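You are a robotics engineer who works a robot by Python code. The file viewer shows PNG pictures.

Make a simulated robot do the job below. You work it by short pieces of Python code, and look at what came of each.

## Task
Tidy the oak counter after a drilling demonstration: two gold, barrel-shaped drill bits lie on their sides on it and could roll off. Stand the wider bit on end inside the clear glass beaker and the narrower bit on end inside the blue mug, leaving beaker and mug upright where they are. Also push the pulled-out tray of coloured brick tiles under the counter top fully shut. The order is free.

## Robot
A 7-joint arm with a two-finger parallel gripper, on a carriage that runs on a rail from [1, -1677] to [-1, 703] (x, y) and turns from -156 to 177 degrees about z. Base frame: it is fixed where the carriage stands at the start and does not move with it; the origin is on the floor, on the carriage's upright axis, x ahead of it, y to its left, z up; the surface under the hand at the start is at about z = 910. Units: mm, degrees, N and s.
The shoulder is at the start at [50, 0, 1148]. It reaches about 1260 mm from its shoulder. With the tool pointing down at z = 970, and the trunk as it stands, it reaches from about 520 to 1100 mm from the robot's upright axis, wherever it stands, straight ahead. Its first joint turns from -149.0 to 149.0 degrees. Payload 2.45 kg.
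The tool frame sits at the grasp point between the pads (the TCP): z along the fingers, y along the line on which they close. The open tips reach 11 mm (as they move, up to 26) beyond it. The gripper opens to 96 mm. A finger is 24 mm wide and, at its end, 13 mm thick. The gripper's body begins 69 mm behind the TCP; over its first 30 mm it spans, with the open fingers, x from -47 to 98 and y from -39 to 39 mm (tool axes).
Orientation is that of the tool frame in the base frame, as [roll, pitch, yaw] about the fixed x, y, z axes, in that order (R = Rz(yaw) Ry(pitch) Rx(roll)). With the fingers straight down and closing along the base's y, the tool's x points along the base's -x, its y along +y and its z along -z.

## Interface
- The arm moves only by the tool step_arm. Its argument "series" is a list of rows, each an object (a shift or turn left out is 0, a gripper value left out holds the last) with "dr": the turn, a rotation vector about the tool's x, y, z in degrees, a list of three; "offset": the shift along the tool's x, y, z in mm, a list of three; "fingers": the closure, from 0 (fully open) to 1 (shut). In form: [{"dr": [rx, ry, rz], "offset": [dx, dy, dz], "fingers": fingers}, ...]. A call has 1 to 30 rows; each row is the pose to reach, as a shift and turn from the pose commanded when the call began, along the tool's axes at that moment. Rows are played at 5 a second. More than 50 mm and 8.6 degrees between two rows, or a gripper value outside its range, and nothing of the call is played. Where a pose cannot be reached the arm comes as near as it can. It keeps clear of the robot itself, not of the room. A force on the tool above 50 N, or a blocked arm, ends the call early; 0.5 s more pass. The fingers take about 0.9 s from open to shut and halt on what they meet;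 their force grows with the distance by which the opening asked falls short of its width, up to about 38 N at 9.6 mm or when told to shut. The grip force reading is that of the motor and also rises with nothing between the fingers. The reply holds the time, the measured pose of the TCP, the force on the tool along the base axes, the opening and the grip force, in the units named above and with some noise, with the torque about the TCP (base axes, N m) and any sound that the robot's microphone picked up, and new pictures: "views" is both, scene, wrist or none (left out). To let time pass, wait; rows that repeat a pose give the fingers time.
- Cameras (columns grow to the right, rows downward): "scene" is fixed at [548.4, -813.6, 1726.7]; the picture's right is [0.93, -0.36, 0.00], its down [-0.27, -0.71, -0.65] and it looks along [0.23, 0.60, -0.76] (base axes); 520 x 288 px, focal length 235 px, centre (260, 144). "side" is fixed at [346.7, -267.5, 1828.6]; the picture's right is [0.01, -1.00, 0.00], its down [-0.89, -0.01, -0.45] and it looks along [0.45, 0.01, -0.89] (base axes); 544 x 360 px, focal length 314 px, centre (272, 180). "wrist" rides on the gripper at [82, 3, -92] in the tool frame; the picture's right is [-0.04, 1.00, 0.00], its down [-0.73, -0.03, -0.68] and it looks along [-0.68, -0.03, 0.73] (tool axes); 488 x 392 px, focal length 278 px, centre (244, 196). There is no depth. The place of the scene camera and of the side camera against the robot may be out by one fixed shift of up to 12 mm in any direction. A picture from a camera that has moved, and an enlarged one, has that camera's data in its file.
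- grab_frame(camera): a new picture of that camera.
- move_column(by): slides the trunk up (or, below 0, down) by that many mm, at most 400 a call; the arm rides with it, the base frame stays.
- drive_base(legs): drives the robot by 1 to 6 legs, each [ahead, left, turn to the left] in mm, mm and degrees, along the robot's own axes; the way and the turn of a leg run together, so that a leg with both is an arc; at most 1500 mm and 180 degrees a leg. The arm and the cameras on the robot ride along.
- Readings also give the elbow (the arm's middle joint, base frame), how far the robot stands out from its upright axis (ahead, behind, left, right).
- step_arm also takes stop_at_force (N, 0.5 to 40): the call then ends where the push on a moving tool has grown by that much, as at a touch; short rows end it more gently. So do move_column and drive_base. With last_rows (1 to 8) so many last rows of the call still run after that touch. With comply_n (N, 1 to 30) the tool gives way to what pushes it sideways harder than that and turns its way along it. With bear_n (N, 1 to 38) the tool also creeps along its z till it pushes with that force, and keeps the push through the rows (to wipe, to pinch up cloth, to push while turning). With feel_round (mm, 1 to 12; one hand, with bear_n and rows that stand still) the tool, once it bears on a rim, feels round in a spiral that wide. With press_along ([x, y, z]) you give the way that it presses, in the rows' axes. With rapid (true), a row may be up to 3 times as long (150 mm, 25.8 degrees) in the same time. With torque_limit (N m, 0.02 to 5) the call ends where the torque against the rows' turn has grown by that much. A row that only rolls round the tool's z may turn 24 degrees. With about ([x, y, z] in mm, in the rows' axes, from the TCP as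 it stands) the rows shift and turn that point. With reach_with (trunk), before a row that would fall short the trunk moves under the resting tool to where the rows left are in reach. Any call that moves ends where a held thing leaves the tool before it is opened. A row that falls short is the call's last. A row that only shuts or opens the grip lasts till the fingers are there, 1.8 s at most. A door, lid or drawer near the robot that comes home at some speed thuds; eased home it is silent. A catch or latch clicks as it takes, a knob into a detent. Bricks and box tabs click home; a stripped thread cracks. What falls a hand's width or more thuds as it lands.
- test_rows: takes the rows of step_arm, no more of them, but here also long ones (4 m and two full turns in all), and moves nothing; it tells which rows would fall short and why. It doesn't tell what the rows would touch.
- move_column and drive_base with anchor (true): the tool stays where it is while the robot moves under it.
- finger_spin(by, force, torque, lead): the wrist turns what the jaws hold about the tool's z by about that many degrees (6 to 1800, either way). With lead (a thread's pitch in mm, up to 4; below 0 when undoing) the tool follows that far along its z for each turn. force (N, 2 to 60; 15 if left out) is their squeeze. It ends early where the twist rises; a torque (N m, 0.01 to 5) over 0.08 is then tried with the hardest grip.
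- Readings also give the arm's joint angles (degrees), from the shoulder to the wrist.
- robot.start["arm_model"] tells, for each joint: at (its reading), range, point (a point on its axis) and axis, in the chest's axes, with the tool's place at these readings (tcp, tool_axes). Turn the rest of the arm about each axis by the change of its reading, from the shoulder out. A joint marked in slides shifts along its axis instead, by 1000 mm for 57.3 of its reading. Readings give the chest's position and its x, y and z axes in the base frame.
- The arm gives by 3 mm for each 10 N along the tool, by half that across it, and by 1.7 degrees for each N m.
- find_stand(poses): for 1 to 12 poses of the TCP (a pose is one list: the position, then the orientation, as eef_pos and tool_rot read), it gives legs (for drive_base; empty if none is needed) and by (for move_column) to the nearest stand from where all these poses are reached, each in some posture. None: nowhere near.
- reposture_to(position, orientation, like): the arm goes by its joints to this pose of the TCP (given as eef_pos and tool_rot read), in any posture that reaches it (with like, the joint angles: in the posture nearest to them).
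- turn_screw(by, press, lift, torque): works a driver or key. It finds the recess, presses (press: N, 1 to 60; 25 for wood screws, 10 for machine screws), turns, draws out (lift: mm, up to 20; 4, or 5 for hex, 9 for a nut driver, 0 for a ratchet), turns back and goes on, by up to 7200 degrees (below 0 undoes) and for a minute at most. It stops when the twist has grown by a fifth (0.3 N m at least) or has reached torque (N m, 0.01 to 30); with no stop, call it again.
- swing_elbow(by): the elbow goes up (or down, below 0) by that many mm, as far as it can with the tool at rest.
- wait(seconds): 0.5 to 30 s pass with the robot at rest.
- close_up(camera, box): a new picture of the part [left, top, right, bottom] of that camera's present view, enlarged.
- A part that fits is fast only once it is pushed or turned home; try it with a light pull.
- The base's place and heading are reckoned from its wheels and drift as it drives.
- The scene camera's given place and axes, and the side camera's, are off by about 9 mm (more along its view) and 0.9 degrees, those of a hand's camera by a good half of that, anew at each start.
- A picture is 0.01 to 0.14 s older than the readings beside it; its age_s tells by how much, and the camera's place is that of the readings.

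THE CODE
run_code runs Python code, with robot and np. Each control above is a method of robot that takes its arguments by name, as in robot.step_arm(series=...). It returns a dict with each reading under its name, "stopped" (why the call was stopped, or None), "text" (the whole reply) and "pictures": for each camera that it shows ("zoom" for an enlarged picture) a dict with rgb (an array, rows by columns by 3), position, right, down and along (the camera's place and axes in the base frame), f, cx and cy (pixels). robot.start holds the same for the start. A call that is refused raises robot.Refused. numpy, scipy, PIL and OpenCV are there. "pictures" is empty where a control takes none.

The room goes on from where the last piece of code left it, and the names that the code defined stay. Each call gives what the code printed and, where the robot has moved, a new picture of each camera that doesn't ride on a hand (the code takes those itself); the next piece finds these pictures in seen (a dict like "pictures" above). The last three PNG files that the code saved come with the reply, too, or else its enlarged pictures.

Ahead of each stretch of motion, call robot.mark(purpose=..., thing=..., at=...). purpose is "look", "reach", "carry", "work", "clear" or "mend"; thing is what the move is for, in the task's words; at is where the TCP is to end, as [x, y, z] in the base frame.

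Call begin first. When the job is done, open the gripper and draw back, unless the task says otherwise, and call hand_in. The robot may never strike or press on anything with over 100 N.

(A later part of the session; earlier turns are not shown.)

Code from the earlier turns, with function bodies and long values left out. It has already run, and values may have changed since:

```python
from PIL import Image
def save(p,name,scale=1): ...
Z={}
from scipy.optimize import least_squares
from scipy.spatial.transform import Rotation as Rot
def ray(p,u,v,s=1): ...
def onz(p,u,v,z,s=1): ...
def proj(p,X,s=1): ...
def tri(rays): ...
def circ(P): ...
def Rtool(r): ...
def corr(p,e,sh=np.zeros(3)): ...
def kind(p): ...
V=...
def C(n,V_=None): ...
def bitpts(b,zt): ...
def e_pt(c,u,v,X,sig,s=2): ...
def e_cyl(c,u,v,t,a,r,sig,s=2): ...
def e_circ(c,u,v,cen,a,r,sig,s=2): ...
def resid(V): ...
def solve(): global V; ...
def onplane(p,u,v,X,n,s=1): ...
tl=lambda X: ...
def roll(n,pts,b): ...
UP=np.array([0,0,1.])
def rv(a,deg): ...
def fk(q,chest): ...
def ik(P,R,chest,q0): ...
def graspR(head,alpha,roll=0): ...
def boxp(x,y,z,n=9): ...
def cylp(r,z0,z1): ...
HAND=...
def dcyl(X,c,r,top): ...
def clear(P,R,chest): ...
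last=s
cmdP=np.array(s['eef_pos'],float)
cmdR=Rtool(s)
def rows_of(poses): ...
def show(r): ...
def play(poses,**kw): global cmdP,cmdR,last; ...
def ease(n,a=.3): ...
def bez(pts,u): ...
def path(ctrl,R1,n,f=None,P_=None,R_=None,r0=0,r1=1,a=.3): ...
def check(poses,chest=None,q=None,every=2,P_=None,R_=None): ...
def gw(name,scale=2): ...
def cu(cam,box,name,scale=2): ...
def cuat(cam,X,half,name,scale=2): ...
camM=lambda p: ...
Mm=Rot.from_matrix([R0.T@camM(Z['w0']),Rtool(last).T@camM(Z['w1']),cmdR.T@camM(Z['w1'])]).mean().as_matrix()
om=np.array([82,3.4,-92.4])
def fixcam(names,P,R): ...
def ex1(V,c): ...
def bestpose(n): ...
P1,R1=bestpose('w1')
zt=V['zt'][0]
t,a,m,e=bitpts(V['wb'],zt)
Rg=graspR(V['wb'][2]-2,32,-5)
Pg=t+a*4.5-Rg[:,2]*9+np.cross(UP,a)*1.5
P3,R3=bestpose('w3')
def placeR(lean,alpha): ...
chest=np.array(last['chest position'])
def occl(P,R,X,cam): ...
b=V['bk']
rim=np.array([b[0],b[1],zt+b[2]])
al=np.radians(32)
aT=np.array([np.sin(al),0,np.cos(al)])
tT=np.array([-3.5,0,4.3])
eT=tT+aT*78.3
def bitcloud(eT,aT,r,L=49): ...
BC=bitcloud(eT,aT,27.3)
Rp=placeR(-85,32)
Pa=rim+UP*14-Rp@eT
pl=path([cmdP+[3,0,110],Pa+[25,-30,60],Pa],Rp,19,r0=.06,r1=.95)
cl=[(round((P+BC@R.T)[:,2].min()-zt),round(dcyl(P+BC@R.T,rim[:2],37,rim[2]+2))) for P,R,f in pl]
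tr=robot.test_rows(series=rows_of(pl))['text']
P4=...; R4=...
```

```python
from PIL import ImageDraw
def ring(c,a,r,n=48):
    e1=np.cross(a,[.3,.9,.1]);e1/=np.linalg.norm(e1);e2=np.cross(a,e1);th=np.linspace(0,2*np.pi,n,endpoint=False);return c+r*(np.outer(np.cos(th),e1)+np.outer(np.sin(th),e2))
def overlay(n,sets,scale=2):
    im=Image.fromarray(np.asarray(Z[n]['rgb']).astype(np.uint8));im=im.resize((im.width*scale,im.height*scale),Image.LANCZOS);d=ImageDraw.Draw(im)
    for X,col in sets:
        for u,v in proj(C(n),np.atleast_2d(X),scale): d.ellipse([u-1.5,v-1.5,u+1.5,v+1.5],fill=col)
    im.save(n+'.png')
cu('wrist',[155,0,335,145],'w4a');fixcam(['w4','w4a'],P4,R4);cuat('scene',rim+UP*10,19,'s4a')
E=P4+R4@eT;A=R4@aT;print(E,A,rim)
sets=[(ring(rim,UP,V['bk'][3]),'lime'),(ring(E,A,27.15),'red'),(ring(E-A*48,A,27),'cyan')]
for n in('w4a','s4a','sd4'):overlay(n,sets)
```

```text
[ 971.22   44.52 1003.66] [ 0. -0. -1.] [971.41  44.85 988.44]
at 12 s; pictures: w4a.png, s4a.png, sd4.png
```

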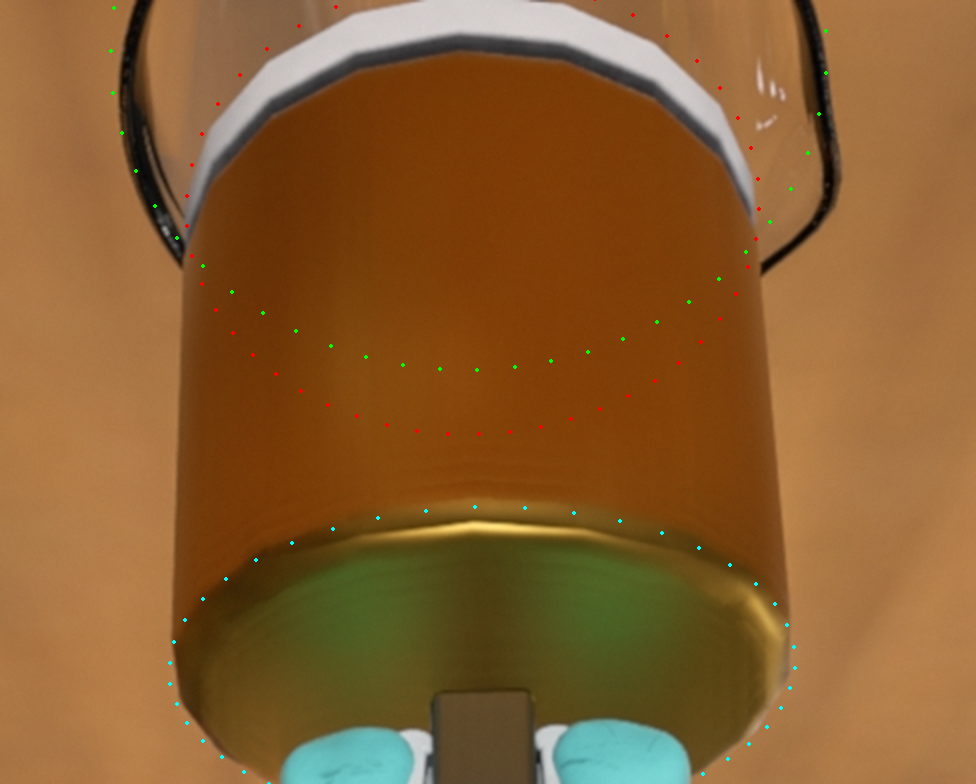

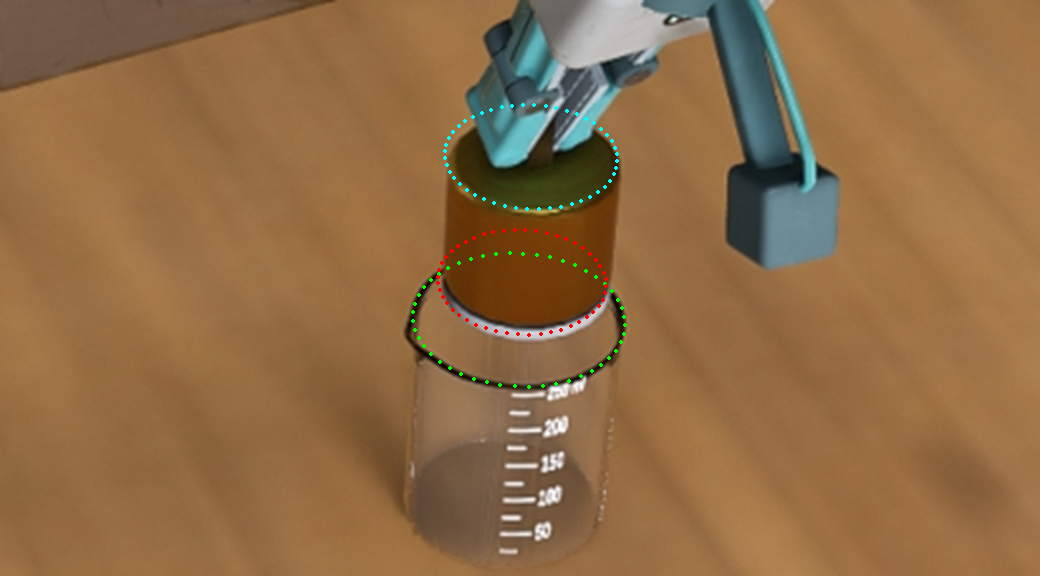

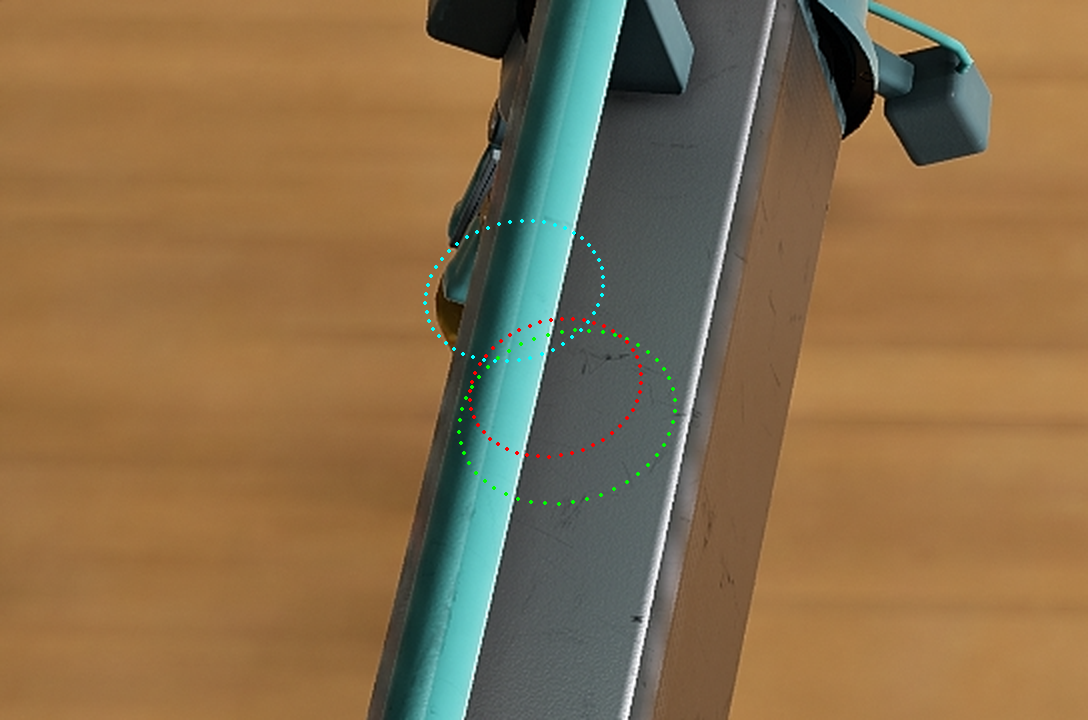

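```python
cuat('side',E-A*55,20,'sd4a')
def fit(x):
    Ee=E+x[:3];Aa=A+np.array([x[3],x[4],0])/57.3;Aa/=np.linalg.norm(Aa);r=list(x/[3,4,2,.7,1.5]);c=C('s4a')
    for u,v in[(447,180),(443,275),(619,190),(610,285)]: r+=e_cyl(c,u,v,Ee,Aa,27.15,.4)
    for u,v in[(470,324),(528,339),(580,327)]: r+=e_circ(c,u,v,Ee,Aa,27.15,.4)
    c=C('sd4');r+=e_cyl(c,441,325,Ee,Aa,27.15,.4)+e_cyl(c,450,346,Ee,Aa,27.15,.4)
    return r
o=least_squares(fit,np.zeros(5));print(o.x,o.fun)
# wrist view: bit and rim
def fitb(x):
    Ee=E+x[:3];Aa=A+np.array([x[3],x[4],0])/57.3;Aa/=np.linalg.norm(Aa);r=list(x/[3,3,3,1,1.5]);c=C('w4a')
    for u,v in[(182,280),(173,620),(762,280),(789,620)]: r+=e_cyl(c,u,v,Ee,Aa,27.0,.25)
    for u,v in[(213,127),(267,62),(355,13),(565,8),(657,43),(720,104)]: r+=e_circ(c,u,v,Ee,Aa,27.15,.3)
    r+=e_pt(c,482,691,Ee-Aa*48.9+np.array([0.4,-4.2,0]),.4)
    return r
o2=least_squares(fitb,np.zeros(5));print(o2.x,o2.fun)
def fitr(x):
    r=list(x/[3,4,2]);c=C('w4a')
    for u,v in[(142,5),(128,90),(139,170),(178,252),(803,5)]: r+=e_circ(c,u,v,rim+x,UP,V['bk'][3],.4)
    return r
o3=least_squares(fitr,np.zeros(3));print(o3.x,o3.fun)
overlay('sd4a',[(ring(E+o.x[:3]-A*46,A,27.15),'cyan')])
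```

```text
[ 0.09 -2.78  0.61  0.21  0.36] [ 0.03 -0.7   0.31  0.3   0.24 -0.21 -0.84 -0.44 -0.37  0.28  0.23 -0.65
 -0.37  0.09]
[ 0.19  0.61  0.72  0.27 -0.15] [ 0.06  0.2   0.24  0.27 -0.1   0.83 -0.12  0.43 -0.25 -0.47  0.07  0.08
 -0.82  0.36  0.13  0.28  0.26  0.43]
[-0.67  4.66 -0.6 ] [-0.22  1.17 -0.3  -0.23  0.26  0.32 -0.03  0.35]
at 12 s; pictures: sd4a.png
```

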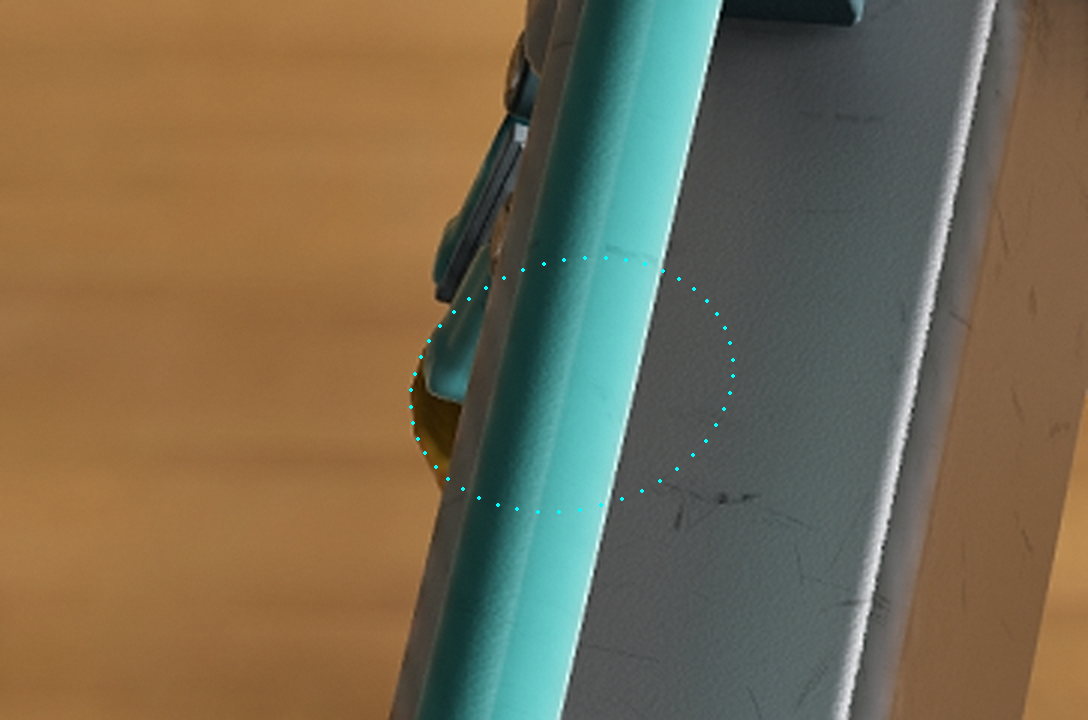

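```python
robot.mark(purpose='carry',thing='wider drill bit into the glass beaker',at=[float(x) for x in cmdP+[-.3,3.2,-92]])
dz=[2,7,17,32,47,62,75,82,85.5]+list(87.5+1.2*np.arange(9))
pl=[(cmdP+np.array([-.3,3.2,0])*min(1,d/7)-UP*d,cmdR,None) for d in dz]
play(pl,stop_at_force=3);gw('w5');cuat('side',rim,30,'sd5');cuat('scene',rim-UP*20,20,'s5');P5,R5=bestpose('w5');print(P5+R5@eT)
```

```text
time: 17.2
eef_pos: [970.7, 42.2, 992.9]
tool_rot: [-179.8, 31.9, -84.7]
wrist_force: [0.5, 0.0, -0.1]
ft_torque: [0.05, 0.05, 0.01]
gripper_width: 9.4
grip_force: 37.9
joint angles: [4.4, 91.8, 13.6, 13.6, 31.6, -96.4, -97.3]
elbow: [881.3, -63.7, 1175.7]
joints allow a turn about the tool's z of: [270.0, -70.0]
trunk travel left (down, up): [-653.0, 57.0]
robot x, y, heading: [0.3, -0.4, 0.1]
stands out: [1022.0, 219.0, 913.0, 1887.0]
chest position: [-1.0, -0.3, 1147.6]
chest axes: [[1.0, 0.0, 0.0], [0.0, 1.0, 0.0], [0.0, 0.0, 1.0]]
stopped in row 15: the force on the tool changed by as much as was asked; the commanded pose now lies on the row's line, as far along as the tool got
pose [[971.6, 42.1, 993.9], [970.7, 42.2, 992.9]] cmd [970.7  42.2 992.9]
[970.97  47.2  913.28]
at 17 s; pictures: scene, side, w5.png, sd5.png, s5.png
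```

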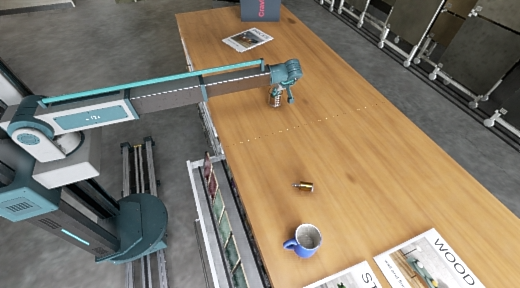

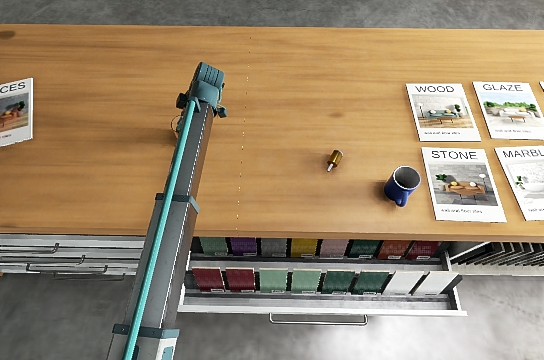

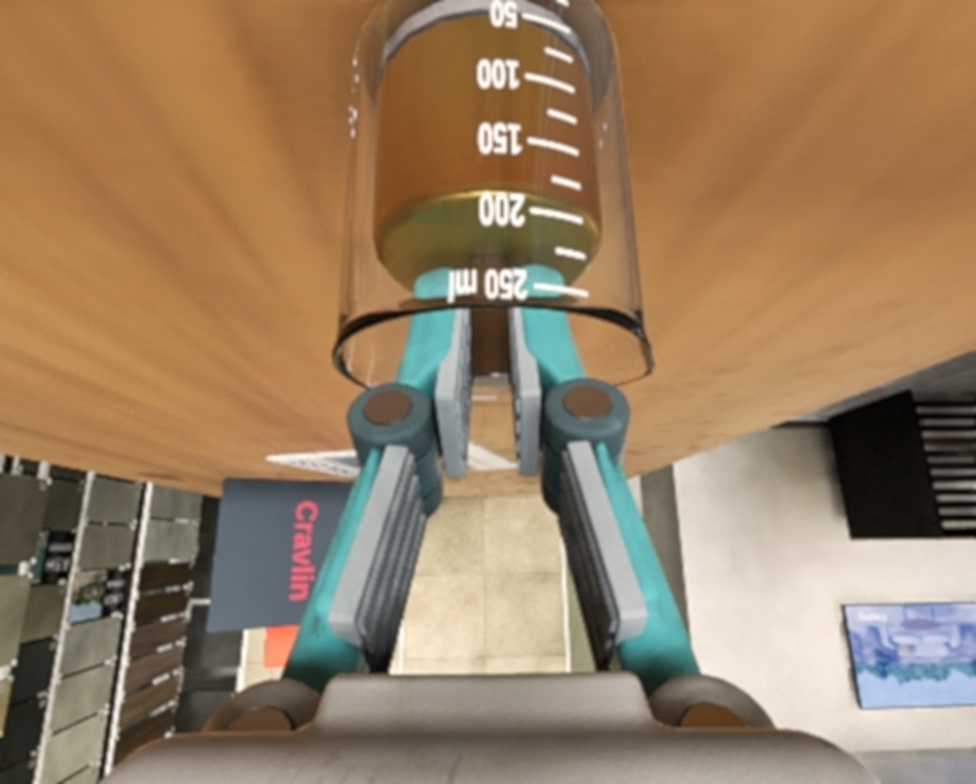

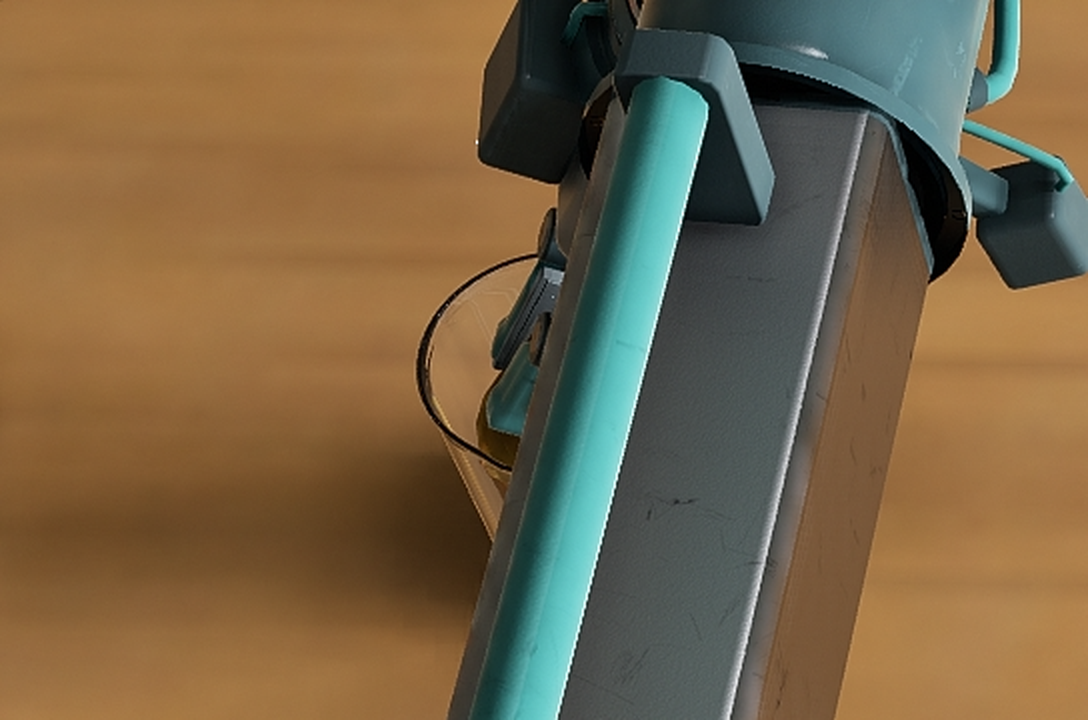

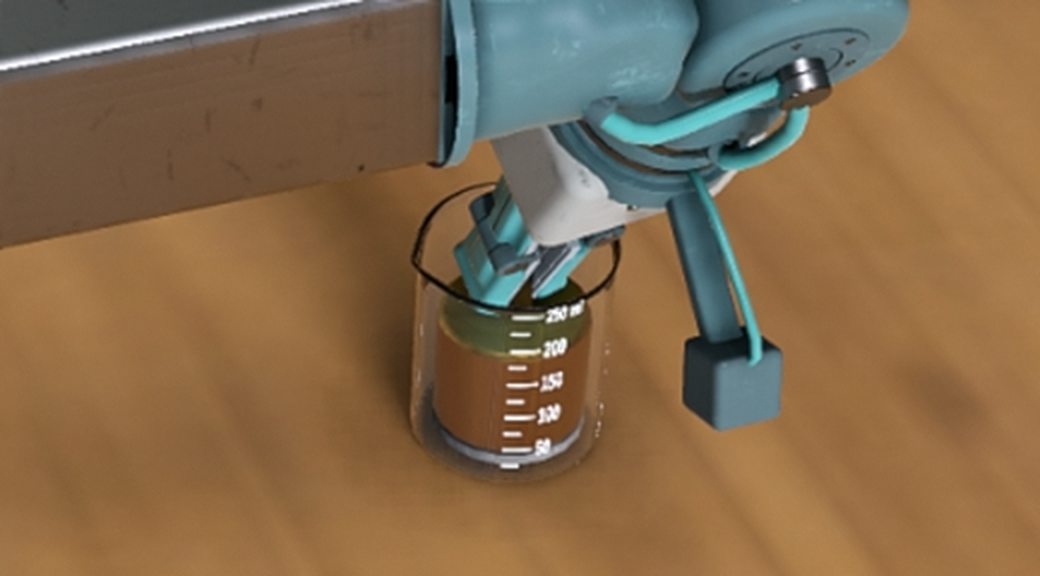

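```python
mg=V['mug'];mrim=np.array([mg[0],mg[1],zt+mg[2]])
o=least_squares(lambda x:sum([e_circ(C('mug_scene'),u,v,np.array([mg[0],mg[1],x[0]]),UP,x[1],1) for u,v in[(447,244),(480,222),(530,213),(620,240),(680,310),(698,400)]],[]),[915,33]);print('floor',o.x,o.fun)
print('inner rim',circ([onz(C('mug_side'),u,v,mrim[2],2) for u,v in[(427,225),(455,310),(530,382),(640,414),(740,388),(793,290)]]))
t,a,m,e=bitpts(V['nb'],zt);AL=27
Rg=graspR(V['nb'][2],AL,-2);Pg=t+a*13-Rg[:,2]*(25.8-3.3)
aT=Rg.T@a;eT=Rg.T@(e-Pg)
for yb in(-150,-200,-300,-400,-700):
    chest=np.array([-1,yb,1147.6]);q=ik(Pg,Rg,chest,[15,85,8,8,-45,-30,-130]);print(yb,'grasp',q.round(0),clear(Pg,Rg,chest),occl(Pg,Rg,m,'sd0'),occl(Pg,Rg,m,'s0'))
    for lean in(-120,-100,-80,-60):
        R=placeR(lean,AL);P=mrim+UP*15-R@eT;print('   ',lean,ik(P,R,chest,[30,95,10,10,20,-100,-120]).round(0),occl(P,R,mrim,'sd0'),occl(P,R,mrim,'s0'))
    for al_ in(45,60):
        R=graspR(0,al_);print('    tray',al_,ik(np.array([375,-428,545.]),R,chest,[40,45,2,2,60,-30,-170]).round(0),ik(np.array([610,-428,545.]),R,chest,[30,45,2,2,60,-30,-170]).round(0))
```

```text
floor [917.14  33.45] [ 0.4   0.12  0.32 -0.13 -0.2  -0.51]
inner rim (array([ 778.3 , -639.81]), np.float64(35.9))
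-150 grasp [  16.   80.    5.    5.  -34.  -21. -144.] {'bk': (403, 400), 'mug': (165, 239), 'table': 19} 2 73
    -120 [  41.  100.   13.   13.   27. -103.  -95.] 65 -43
    -100 [  40.   99.   14.   14.   25. -112. -113.] 55 -34
    -80 [  39.   99.   15.   15.   20. -118. -132.] 37 -16
    -60 [  37.   99.   15.   15.   12. -123. -152.] 14 9
    tray 45 [  58.   36.    3.    3.   79.  -38. -305.] [  34.   48.    6.    6.   72.  -25. -276.]
    tray 60 [  52.   40.    2.    2.   50.  -31. -274.] [  32.   52.    6.    6.   32.  -30. -236.]
-200 grasp [  12.   80.    5.    5.  -42.  -23. -135.] {'bk': (403, 400), 'mug': (165, 239), 'table': 19} 2 73
    -120 [  38.  100.   12.   12.   27. -103.  -93.] 73 -42
    -100 [  38.   99.   13.   13.   25. -111. -111.] 64 -38
    -80 [  36.   99.   14.   14.   21. -118. -129.] 48 -21
    -60 [  34.   99.   14.   14.   14. -123. -149.] 25 4
    tray 45 [  53.   32.    2.    2.   88.  -34. -311.] [  29.   46.    5.    5.   77.  -21. -277.]
    tray 60 [  46.   37.    2.    2.   55.  -26. -275.] [  27.   51.    6.    6.   30.  -27. -231.]
-300 grasp [   3.   80.    5.    5.  -53.  -30. -121.] {'bk': (403, 400), 'mug': (165, 239), 'table': 19} 2 73
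    -120 [  33.  101.   10.   10.   27. -101.  -88.] 78 -39
    -100 [  32.  100.   11.   11.   26. -109. -105.] 85 -42
    -80 [  31.  100.   12.   12.   23. -116. -124.] 70 -31
    -60 [  29.  100.   13.   13.   16. -122. -143.] 49 -9
    tray 45 [  37.   26.    1.    1.  116.  -28. -327.] [  17.   44.    5.    5.   90.  -12. -283.]
    tray 60 [  30.   31.    1.    1.   72.  -15. -278.] [  16.   49.    5.    5.   22.  -21. -215.]
-400 grasp [  -6.   80.    5.    5.  -59.  -38. -112.] {'bk': (403, 400), 'mug': (165, 239), 'table': 19} 2 73
    -120 [ 26. 101.   9.   9.  27. -98. -82.] 78 -34
    -100 [  26.  101.   10.   10.   27. -107.  -99.] 89 -36
    -80 [  25.  100.   11.   11.   24. -115. -117.] 93 -42
    -60 [  23.  100.   12.   12.   19. -121. -136.] 74 -22
    tray 45 [   9.   21.    1.    1.  164.  -24. -352.] [   4.   42.    4.    4.  -46.    4. -136.]
    tray 60 [   7.   28.    0.    0.  118.   -4. -304.] [   4.   48.    4.    4.    6.  -18. -189.]
-700 grasp [-31.  81.   8.   8. -64. -60. -98.] {'bk': (403, 400), 'mug': (165, 234), 'table': 19} 2 73
    -120 [  3. 103.   7.   7.  24. -89. -60.] 78 -17
    -100 [  4. 102.   8.   8.  27. -98. -79.] 89 -6
    -80 [   4.  101.    9.    9.   27. -106.  -97.] 102 -7
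    -60 [   2.  101.   10.   10.   25. -114. -115.] 108 -18
    tray 45 [ -58.   36.    3.    3.  100.   37. -234.] [ -34.   47.    6.    6.  108.   24. -264.]
    tray 60 [ -51.   40.    2.    2.  129.   30. -266.] [ -31.   52.    6.    6.  148.   29. -304.]
at 17 s; pictures: none, as the robot has not moved
```

```python
robot.mark(purpose='clear',thing='wider drill bit in the glass beaker',at=[float(x) for x in cmdP+UP*65])
pl=[(cmdP,cmdR,.825)]+[(P,R,.825) for P,R,f in path([cmdP+UP*65],cmdR,6,a=.5)]
play(pl);cuat('scene',rim-UP*10,22,'s6');gw('w6')
```

```text
{'stopped': None, 'time': 19.3, 'eef_pos': [972.7, 42.7, 1058.5], 'tool_rot': [-179.8, 31.8, -84.7], 'wrist_force': [0.0, 0.7, 0.6], 'ft_torque': [0.01, 0.02, -0.01], 'gripper_width': 16.3, 'grip_force': 0.0, 'joint angles': [4.4, 95.8, 13.7, 13.7, 31.9, -99.8, -95.2], 'chest position': [-1.0, -0.3, 1147.6]}
at 19 s; pictures: scene, side, s6.png, w6.png
```

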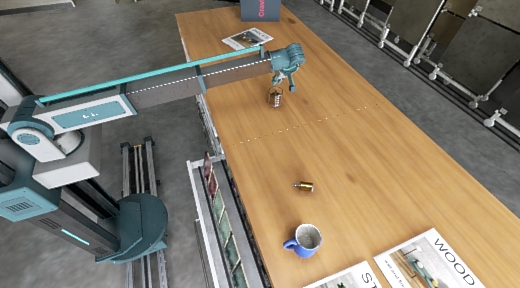

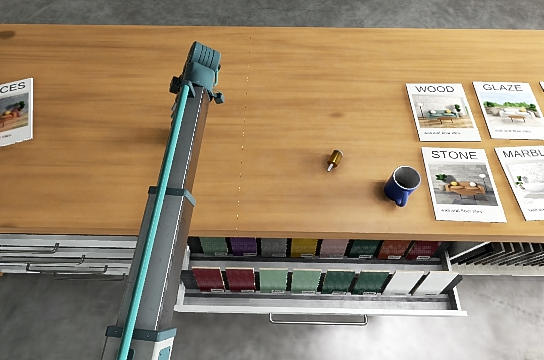

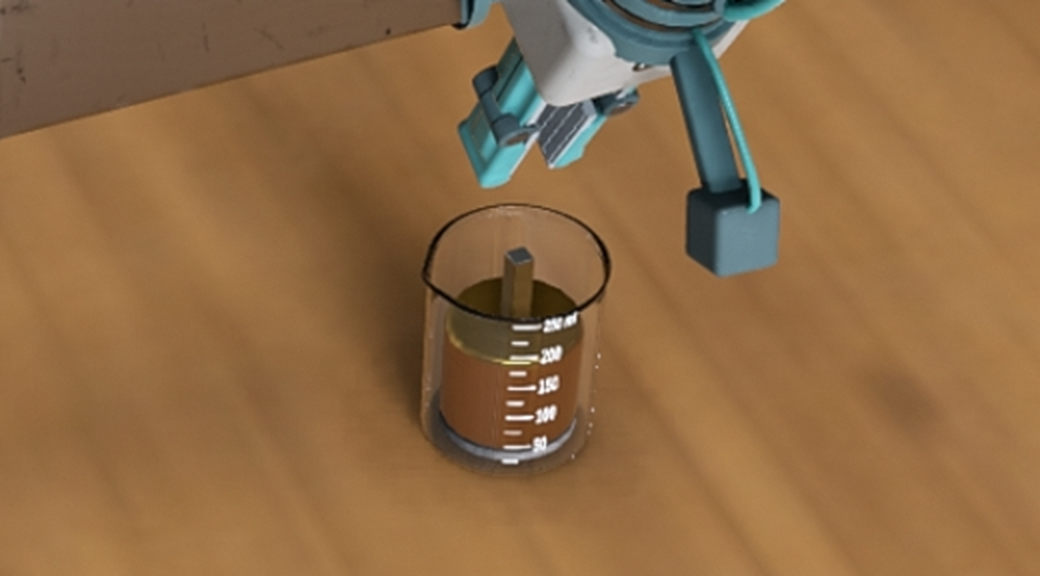

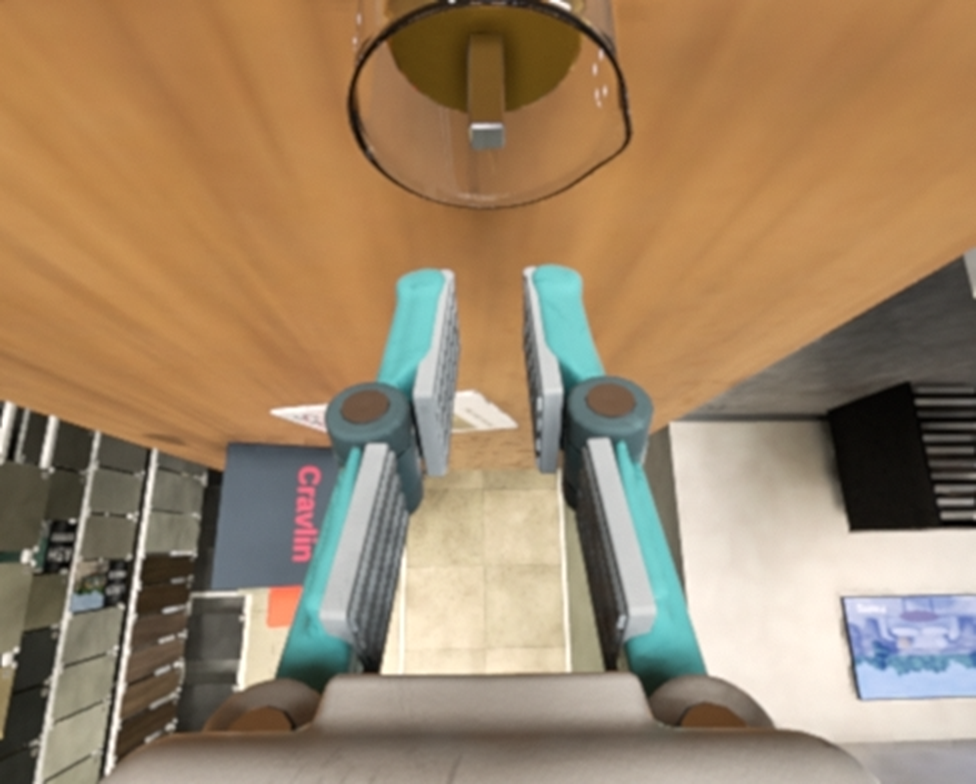

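```python
robot.mark(purpose='reach',thing='narrower drill bit',at=[float(x) for x in Pg])
r=robot.drive_base(legs=[[0,-200,0]]);last=r;show(r);print(r['robot x, y, heading']);cmdP=np.array(r['eef_pos'],float);cmdR=Rtool(r)
Ppre=Pg-Rg[:,2]*35+UP*25
pl=path([[880,-300,1065],Ppre-Rg[:,2]*25+UP*40,Ppre],Rg,20,f=(.825,.68),r1=.98)
q=check(pl);tr=robot.test_rows(series=rows_of(pl))['text'];print(tr)
if 'every row' in tr and not r['stopped']:
    play(pl);gw('w7');cu('wrist',[140,35,350,205],'w7a');cuat('side',t+UP*20,24,'sd7');cuat('scene',t+UP*20,20,'s7');P7,R7=bestpose('w7');fixcam(['w7','w7a'],P7,R7)
    def fingpts(P,R,g):
        w,z1,w2,z2,xk,yk,zk=V['fing'];dz=15.2;k=yk-48+g
        return P+np.array([[sx*w,sy*g,z1+dz] for sx in(1,-1) for sy in(1,-1)]+[[xk,k,zk+dz],[xk,-k,zk+dz]])@R.T
    sets=[(ring(e,a,17.25),'red'),(ring(m,a,17.25),'cyan'),(np.array([t+UP*4.2,m+UP*4.2]),'blue'),(fingpts(P7,R7,last['gripper_width']/2),'red')]
    for n in('w7a','sd7','s7'):overlay(n,sets)
```

```text
{'stopped': None, 'time': 21.2, 'eef_pos': [971.9, -157.4, 1058.3], 'tool_rot': [-179.9, 31.9, -84.7], 'wrist_force': [0.6, -0.6, -0.5], 'ft_torque': [0.01, 0.0, 0.04], 'gripper_width': 16.3, 'grip_force': 0.1, 'joint angles': [4.4, 95.8, 13.7, 13.7, 31.9, -99.8, -95.2], 'chest position': [0.3, -201.8, 1147.6]}
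[-0.7, -195.8, 0.4]
0 [ 970. -161. 1058.] [   4.   96.   14.   14.   31. -100.  -96.] {'bk': (230, 322), 'mug': (353, 352), 'table': 160}
2 [ 952. -188. 1059.] [   5.   97.   13.   13.   26.  -99. -101.] {'bk': (243, 338), 'mug': (333, 351), 'table': 173}
4 [ 922. -231. 1058.] [   6.   98.   12.   12.   17.  -96. -109.] {'bk': (267, 359), 'mug': (300, 349), 'table': 193}
6 [ 889. -276. 1053.] [   7.   98.   10.   10.    7.  -91. -119.] {'bk': (295, 375), 'mug': (268, 344), 'table': 206}
8 [ 859. -316. 1045.] [   8.   98.    9.    9.   -1.  -82. -127.] {'bk': (321, 387), 'mug': (244, 333), 'table': 192}
10 [ 834. -349. 1034.] [   8.   97.    7.    7.   -8.  -72. -134.] {'bk': (345, 396), 'mug': (229, 317), 'table': 170}
12 [ 815. -376. 1020.] [   9.   94.    6.    6.  -15.  -60. -139.] {'bk': (368, 403), 'mug': (215, 300), 'table': 141}
14 [ 804. -396. 1004.] [  10.   90.    5.    5.  -23.  -46. -142.] {'bk': (387, 408), 'mug': (199, 286), 'table': 108}
16 [ 801. -406.  988.] [  11.   86.    4.    4.  -32.  -33. -141.] {'bk': (400, 412), 'mug': (190, 275), 'table': 79}
18 [ 803. -410.  979.] [  11.   83.    4.    4.  -39.  -27. -138.] {'bk': (404, 413), 'mug': (187, 270), 'table': 62}
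19 [ 803. -410.  978.] [  11.   83.    4.    4.  -39.  -27. -138.] {'bk': (404, 412), 'mug': (186, 269), 'table': 60}
max step 28.6 7.0
every row is in reach
{'stopped': None, 'time': 25.7, 'eef_pos': [804.8, -410.1, 978.3], 'tool_rot': [175.5, -63.2, -24.3], 'wrist_force': [0.0, 0.5, 0.0], 'ft_torque': [-0.03, 0.0, -0.01], 'gripper_width': 30.3, 'grip_force': 0.0, 'joint angles': [11.1, 83.1, 4.0, 4.0, -39.3, -26.4, -137.5], 'chest position': [0.3, -202.3, 1147.6]}
pose [[803.3, -409.7, 977.1], [804.8, -410.1, 978.3]] cmd [ 803.48 -409.87  977.61]
at 26 s; pictures: scene, side, w7a.png, sd7.png, s7.png
```

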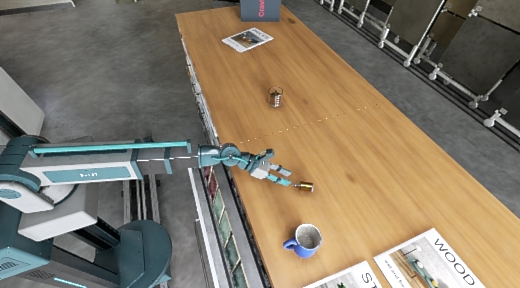

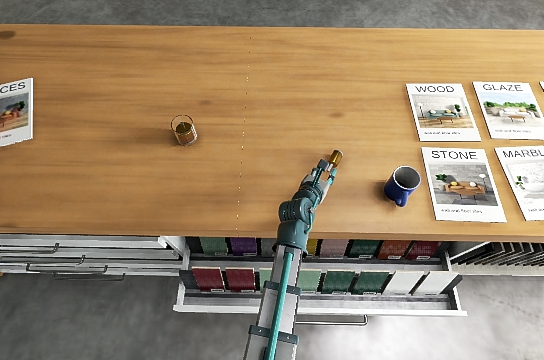

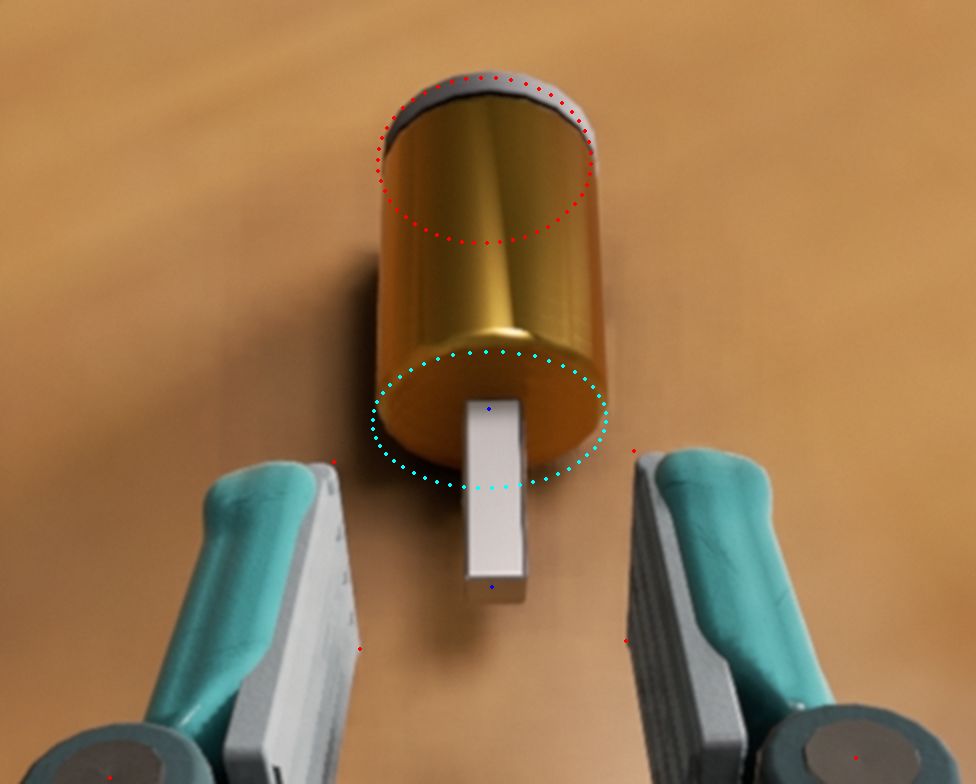

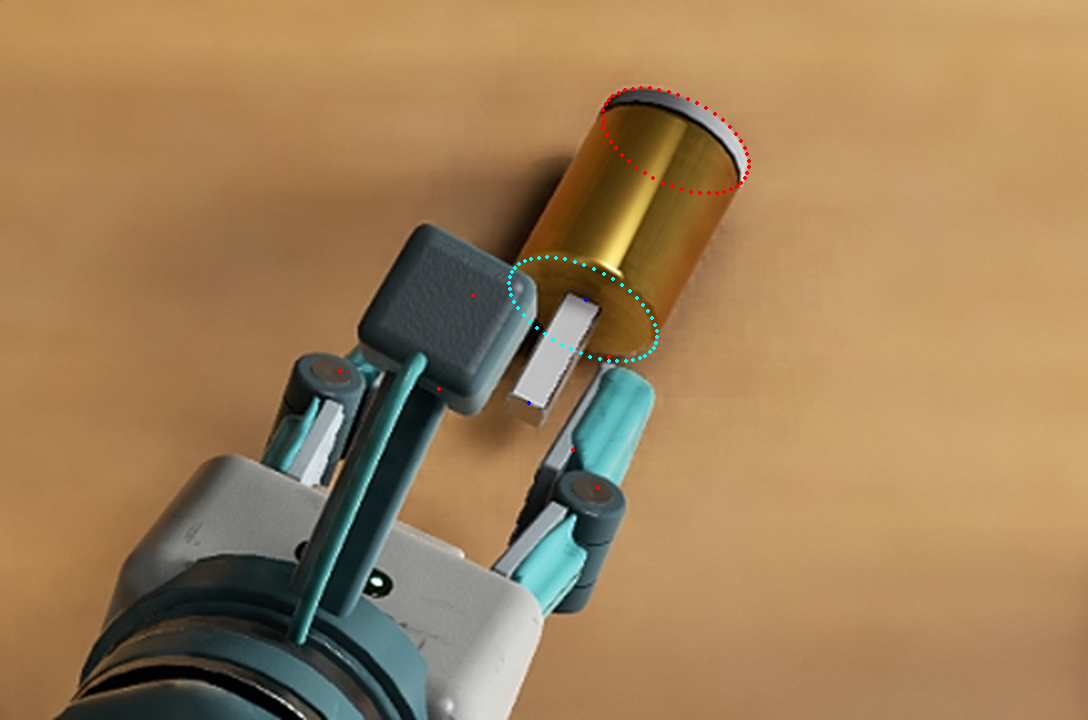

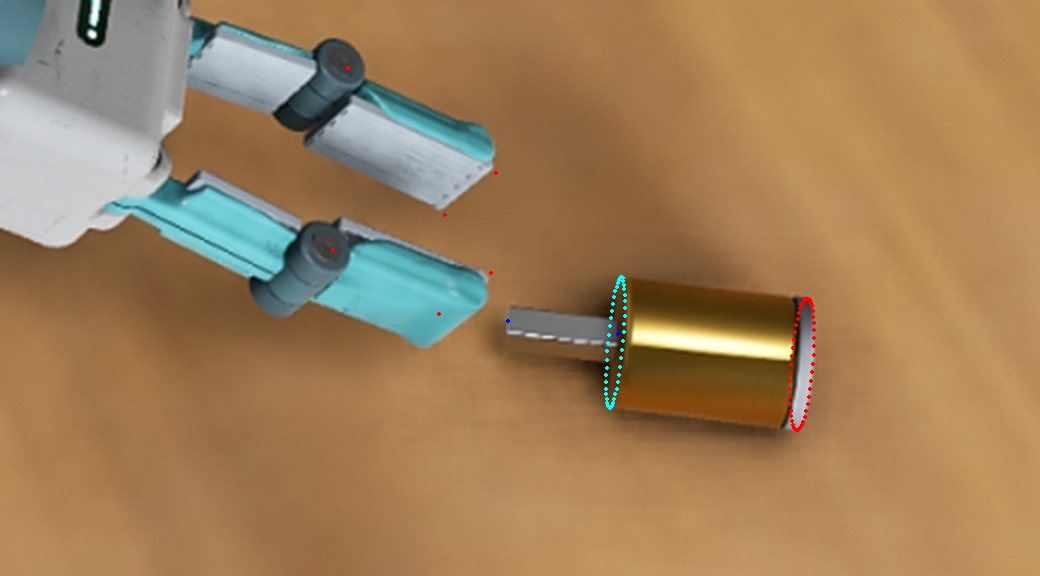

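```python
F=fingpts(P7,R7,last['gripper_width']/2)
k1=tri([ray(C('sd7'),329,371,2),ray(C('s7'),340,63,2)]);k2=tri([ray(C('sd7'),591,490,2),ray(C('s7'),325,245,2)])
off=(k1[0]+k2[0]-F[4]-F[5])/2;print(off,k1[1],k2[1])
Pg2=Pg+np.array([.6,-1.6,.5])
pl=path([Pg2-Rg[:,2]*20+UP*4,Pg2],Rg,7,f=(.68,.75),a=.45)
if np.linalg.norm(off)<4:
    robot.mark(purpose='reach',thing='narrower drill bit',at=[float(x) for x in Pg2])
    play(pl+[(Pg2,Rg,1.0)]);gw('w8');cuat('scene',t+UP*20-a*20,28,'s8');P8,R8=bestpose('w8');fixcam(['w8'],P8,R8)
    print(R8.T@(e-P8-off),R8.T@a)
```

```text
[-1.11  1.83  0.83] [0.6, 0.6] [0.2, 0.2]
{'stopped': None, 'time': 28.0, 'eef_pos': [832.2, -426.7, 938.2], 'tool_rot': [175.8, -63.3, -24.5], 'wrist_force': [0.1, 0.0, 0.5], 'ft_torque': [0.01, -0.01, -0.02], 'gripper_width': 9.3, 'grip_force': 37.8, 'joint angles': [12.2, 79.7, 5.0, 5.0, -42.6, -23.1, -134.0], 'chest position': [0.3, -202.3, 1147.7]}
pose [[829.7, -426.6, 936.7], [832.2, -426.7, 938.2]] cmd [ 831.25 -426.79  937.23]
[28.08  0.   82.25] [0.45 0.   0.89]
at 28 s; pictures: scene, side, w8.png, s8.png
```

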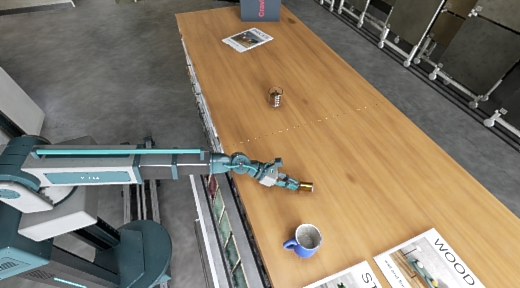

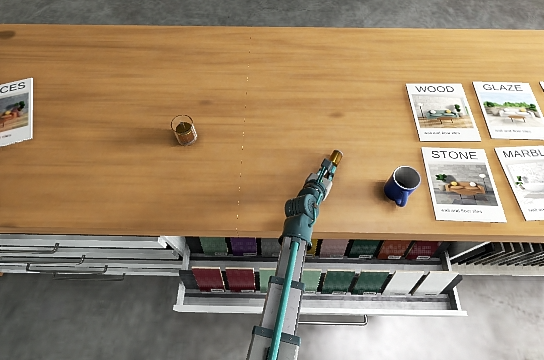

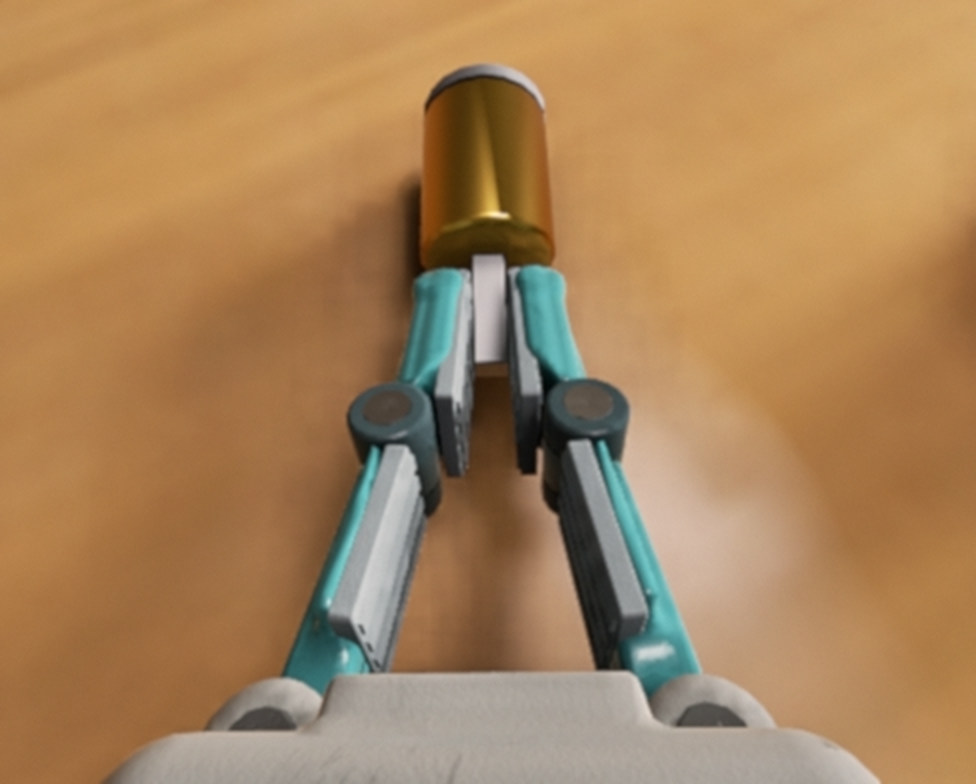

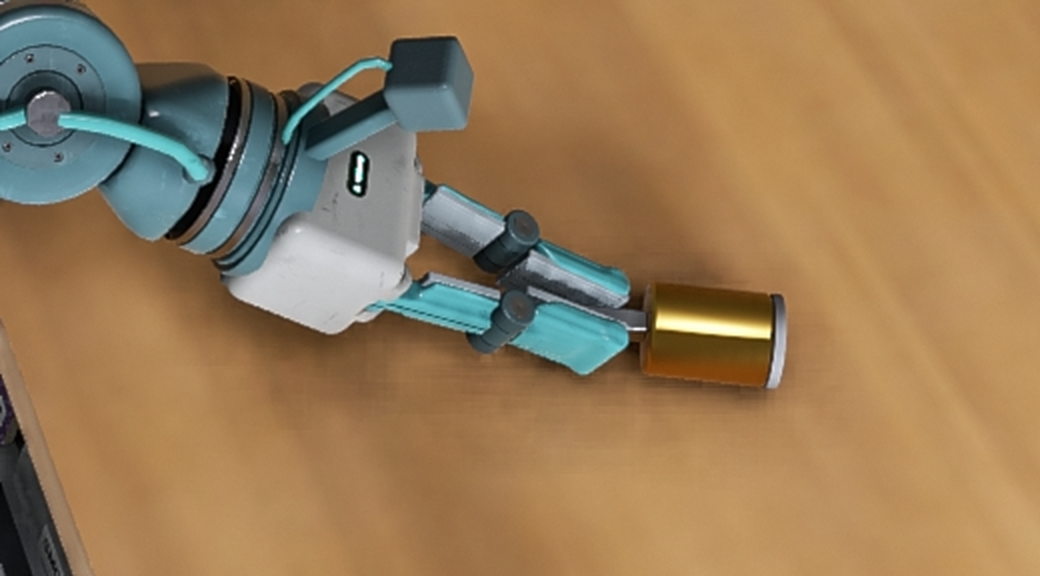

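```python
eT=R8.T@(e-P8-off);aT=R8.T@a;aT[1]=0;aT/=np.linalg.norm(aT);AL=np.degrees(np.arctan2(aT[0],aT[2]))
lean=-108;Rp=placeR(lean,AL);Lv=np.array([np.cos(np.radians(lean)),np.sin(np.radians(lean)),0])
tgt=mrim-Lv*7.5
Pa=tgt+UP*16-Rp@eT
BC=bitcloud(eT,aT,17.3)
pl=path([cmdP+[0,0,110],Pa+[15,70,60],Pa],Rp,23,r0=.04,r1=.98)
check(pl)
cl=[(round((P+BC@R.T)[:,2].min()-zt),round(dcyl(P+BC@R.T,mrim[:2],41,mrim[2]+2))) for P,R,f in pl];print(cl)
tr=robot.test_rows(series=rows_of(pl))['text'];print(tr)
if min(c[1] for c in cl)>=10 and min(c[0] for c in cl)>=0 and 'every row' in tr:
    robot.mark(purpose='carry',thing='narrower drill bit into the blue mug',at=[float(x) for x in Pa-UP*103])
    play(pl);gw('w9');cuat('side',mrim+UP*20,30,'sd9');cuat('scene',mrim+UP*20,34,'s9');P9,R9=bestpose('w9');fixcam(['w9'],P9,R9)
    E=P9+R9@eT;A=R9@aT;print(E,A,tgt)
    sets=[(ring(mrim,UP,39.4),'lime'),(ring(E,A,17.25,24),'red'),(ring(E-A*48,A,17.25,24),'cyan')]
    for n in('w9','sd9','s9'):overlay(n,sets)
```

```text
0 [ 831. -427.  939.] [  12.   80.    5.    5.  -42.  -24. -135.] {'bk': (405, 401), 'mug': (164, 237), 'table': 22}
2 [ 831. -428.  955.] [  12.   82.    5.    5.  -38.  -26. -138.] {'bk': (405, 403), 'mug': (162, 239), 'table': 40}
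4 [ 829. -435.  984.] [  12.   87.    5.    5.  -28.  -37. -140.] {'bk': (407, 411), 'mug': (158, 241), 'table': 79}
6 [ 825. -451. 1019.] [  14.   92.    6.    6.  -19.  -50. -139.] {'bk': (425, 438), 'mug': (153, 244), 'table': 127}
8 [ 819. -474. 1051.] [  17.   96.    7.    7.  -12.  -62. -136.] {'bk': (458, 482), 'mug': (152, 249), 'table': 173}
10 [ 812. -502. 1080.] [  20.  100.    8.    8.   -5.  -73. -133.] {'bk': (501, 537), 'mug': (156, 256), 'table': 213}
12 [ 804. -533. 1102.] [  24.  102.    9.    9.    1.  -83. -128.] {'bk': (546, 591), 'mug': (163, 263), 'table': 245}
14 [ 796. -565. 1117.] [  28.  103.   10.   10.    8.  -92. -122.] {'bk': (593, 636), 'mug': (171, 267), 'table': 268}
16 [ 788. -596. 1123.] [  32.  103.   11.   11.   15.  -99. -115.] {'bk': (638, 671), 'mug': (170, 263), 'table': 263}
18 [ 782. -622. 1119.] [  35.  101.   12.   12.   21. -104. -108.] {'bk': (676, 696), 'mug': (160, 250), 'table': 243}
20 [ 778. -639. 1111.] [  37.  100.   12.   12.   26. -107. -103.] {'bk': (697, 710), 'mug': (151, 238), 'table': 223}
22 [ 777. -644. 1106.] [  37.  100.   12.   12.   26. -107. -103.] {'bk': (702, 712), 'mug': (149, 234), 'table': 219}
max step 20.3 6.8
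[(0, 154), (7, 154), (15, 152), (23, 147), (33, 140), (44, 130), (55, 118), (66, 105), (76, 91), (85, 77), (94, 63), (102, 51), (109, 40), (114, 33), (119, 29), (122, 27), (123, 26), (123, 25), (121, 24), (118, 21), (115, 18), (112, 15), (111, 14)]
every row is in reach
{'stopped': None, 'time': 32.9, 'eef_pos': [777.3, -644.4, 1107.8], 'tool_rot': [179.9, 26.8, -108.1], 'wrist_force': [0.5, -1.0, -1.3], 'ft_torque': [0.02, 0.0, 0.0], 'gripper_width': 9.3, 'grip_force': 37.8, 'joint angles': [37.6, 99.8, 12.4, 12.4, 26.3, -107.5, -103.0], 'chest position': [0.4, -202.3, 1147.6]}
pose [[777.7, -643.9, 1107.1], [777.3, -644.4, 1107.8]] cmd [ 777.02 -643.85 1106.49]
[ 781.01 -632.8  1021.36] [-0.  0. -1.] [ 780.66 -632.65 1004.38]
at 33 s; pictures: scene, side, w9.png, sd9.png, s9.png
```

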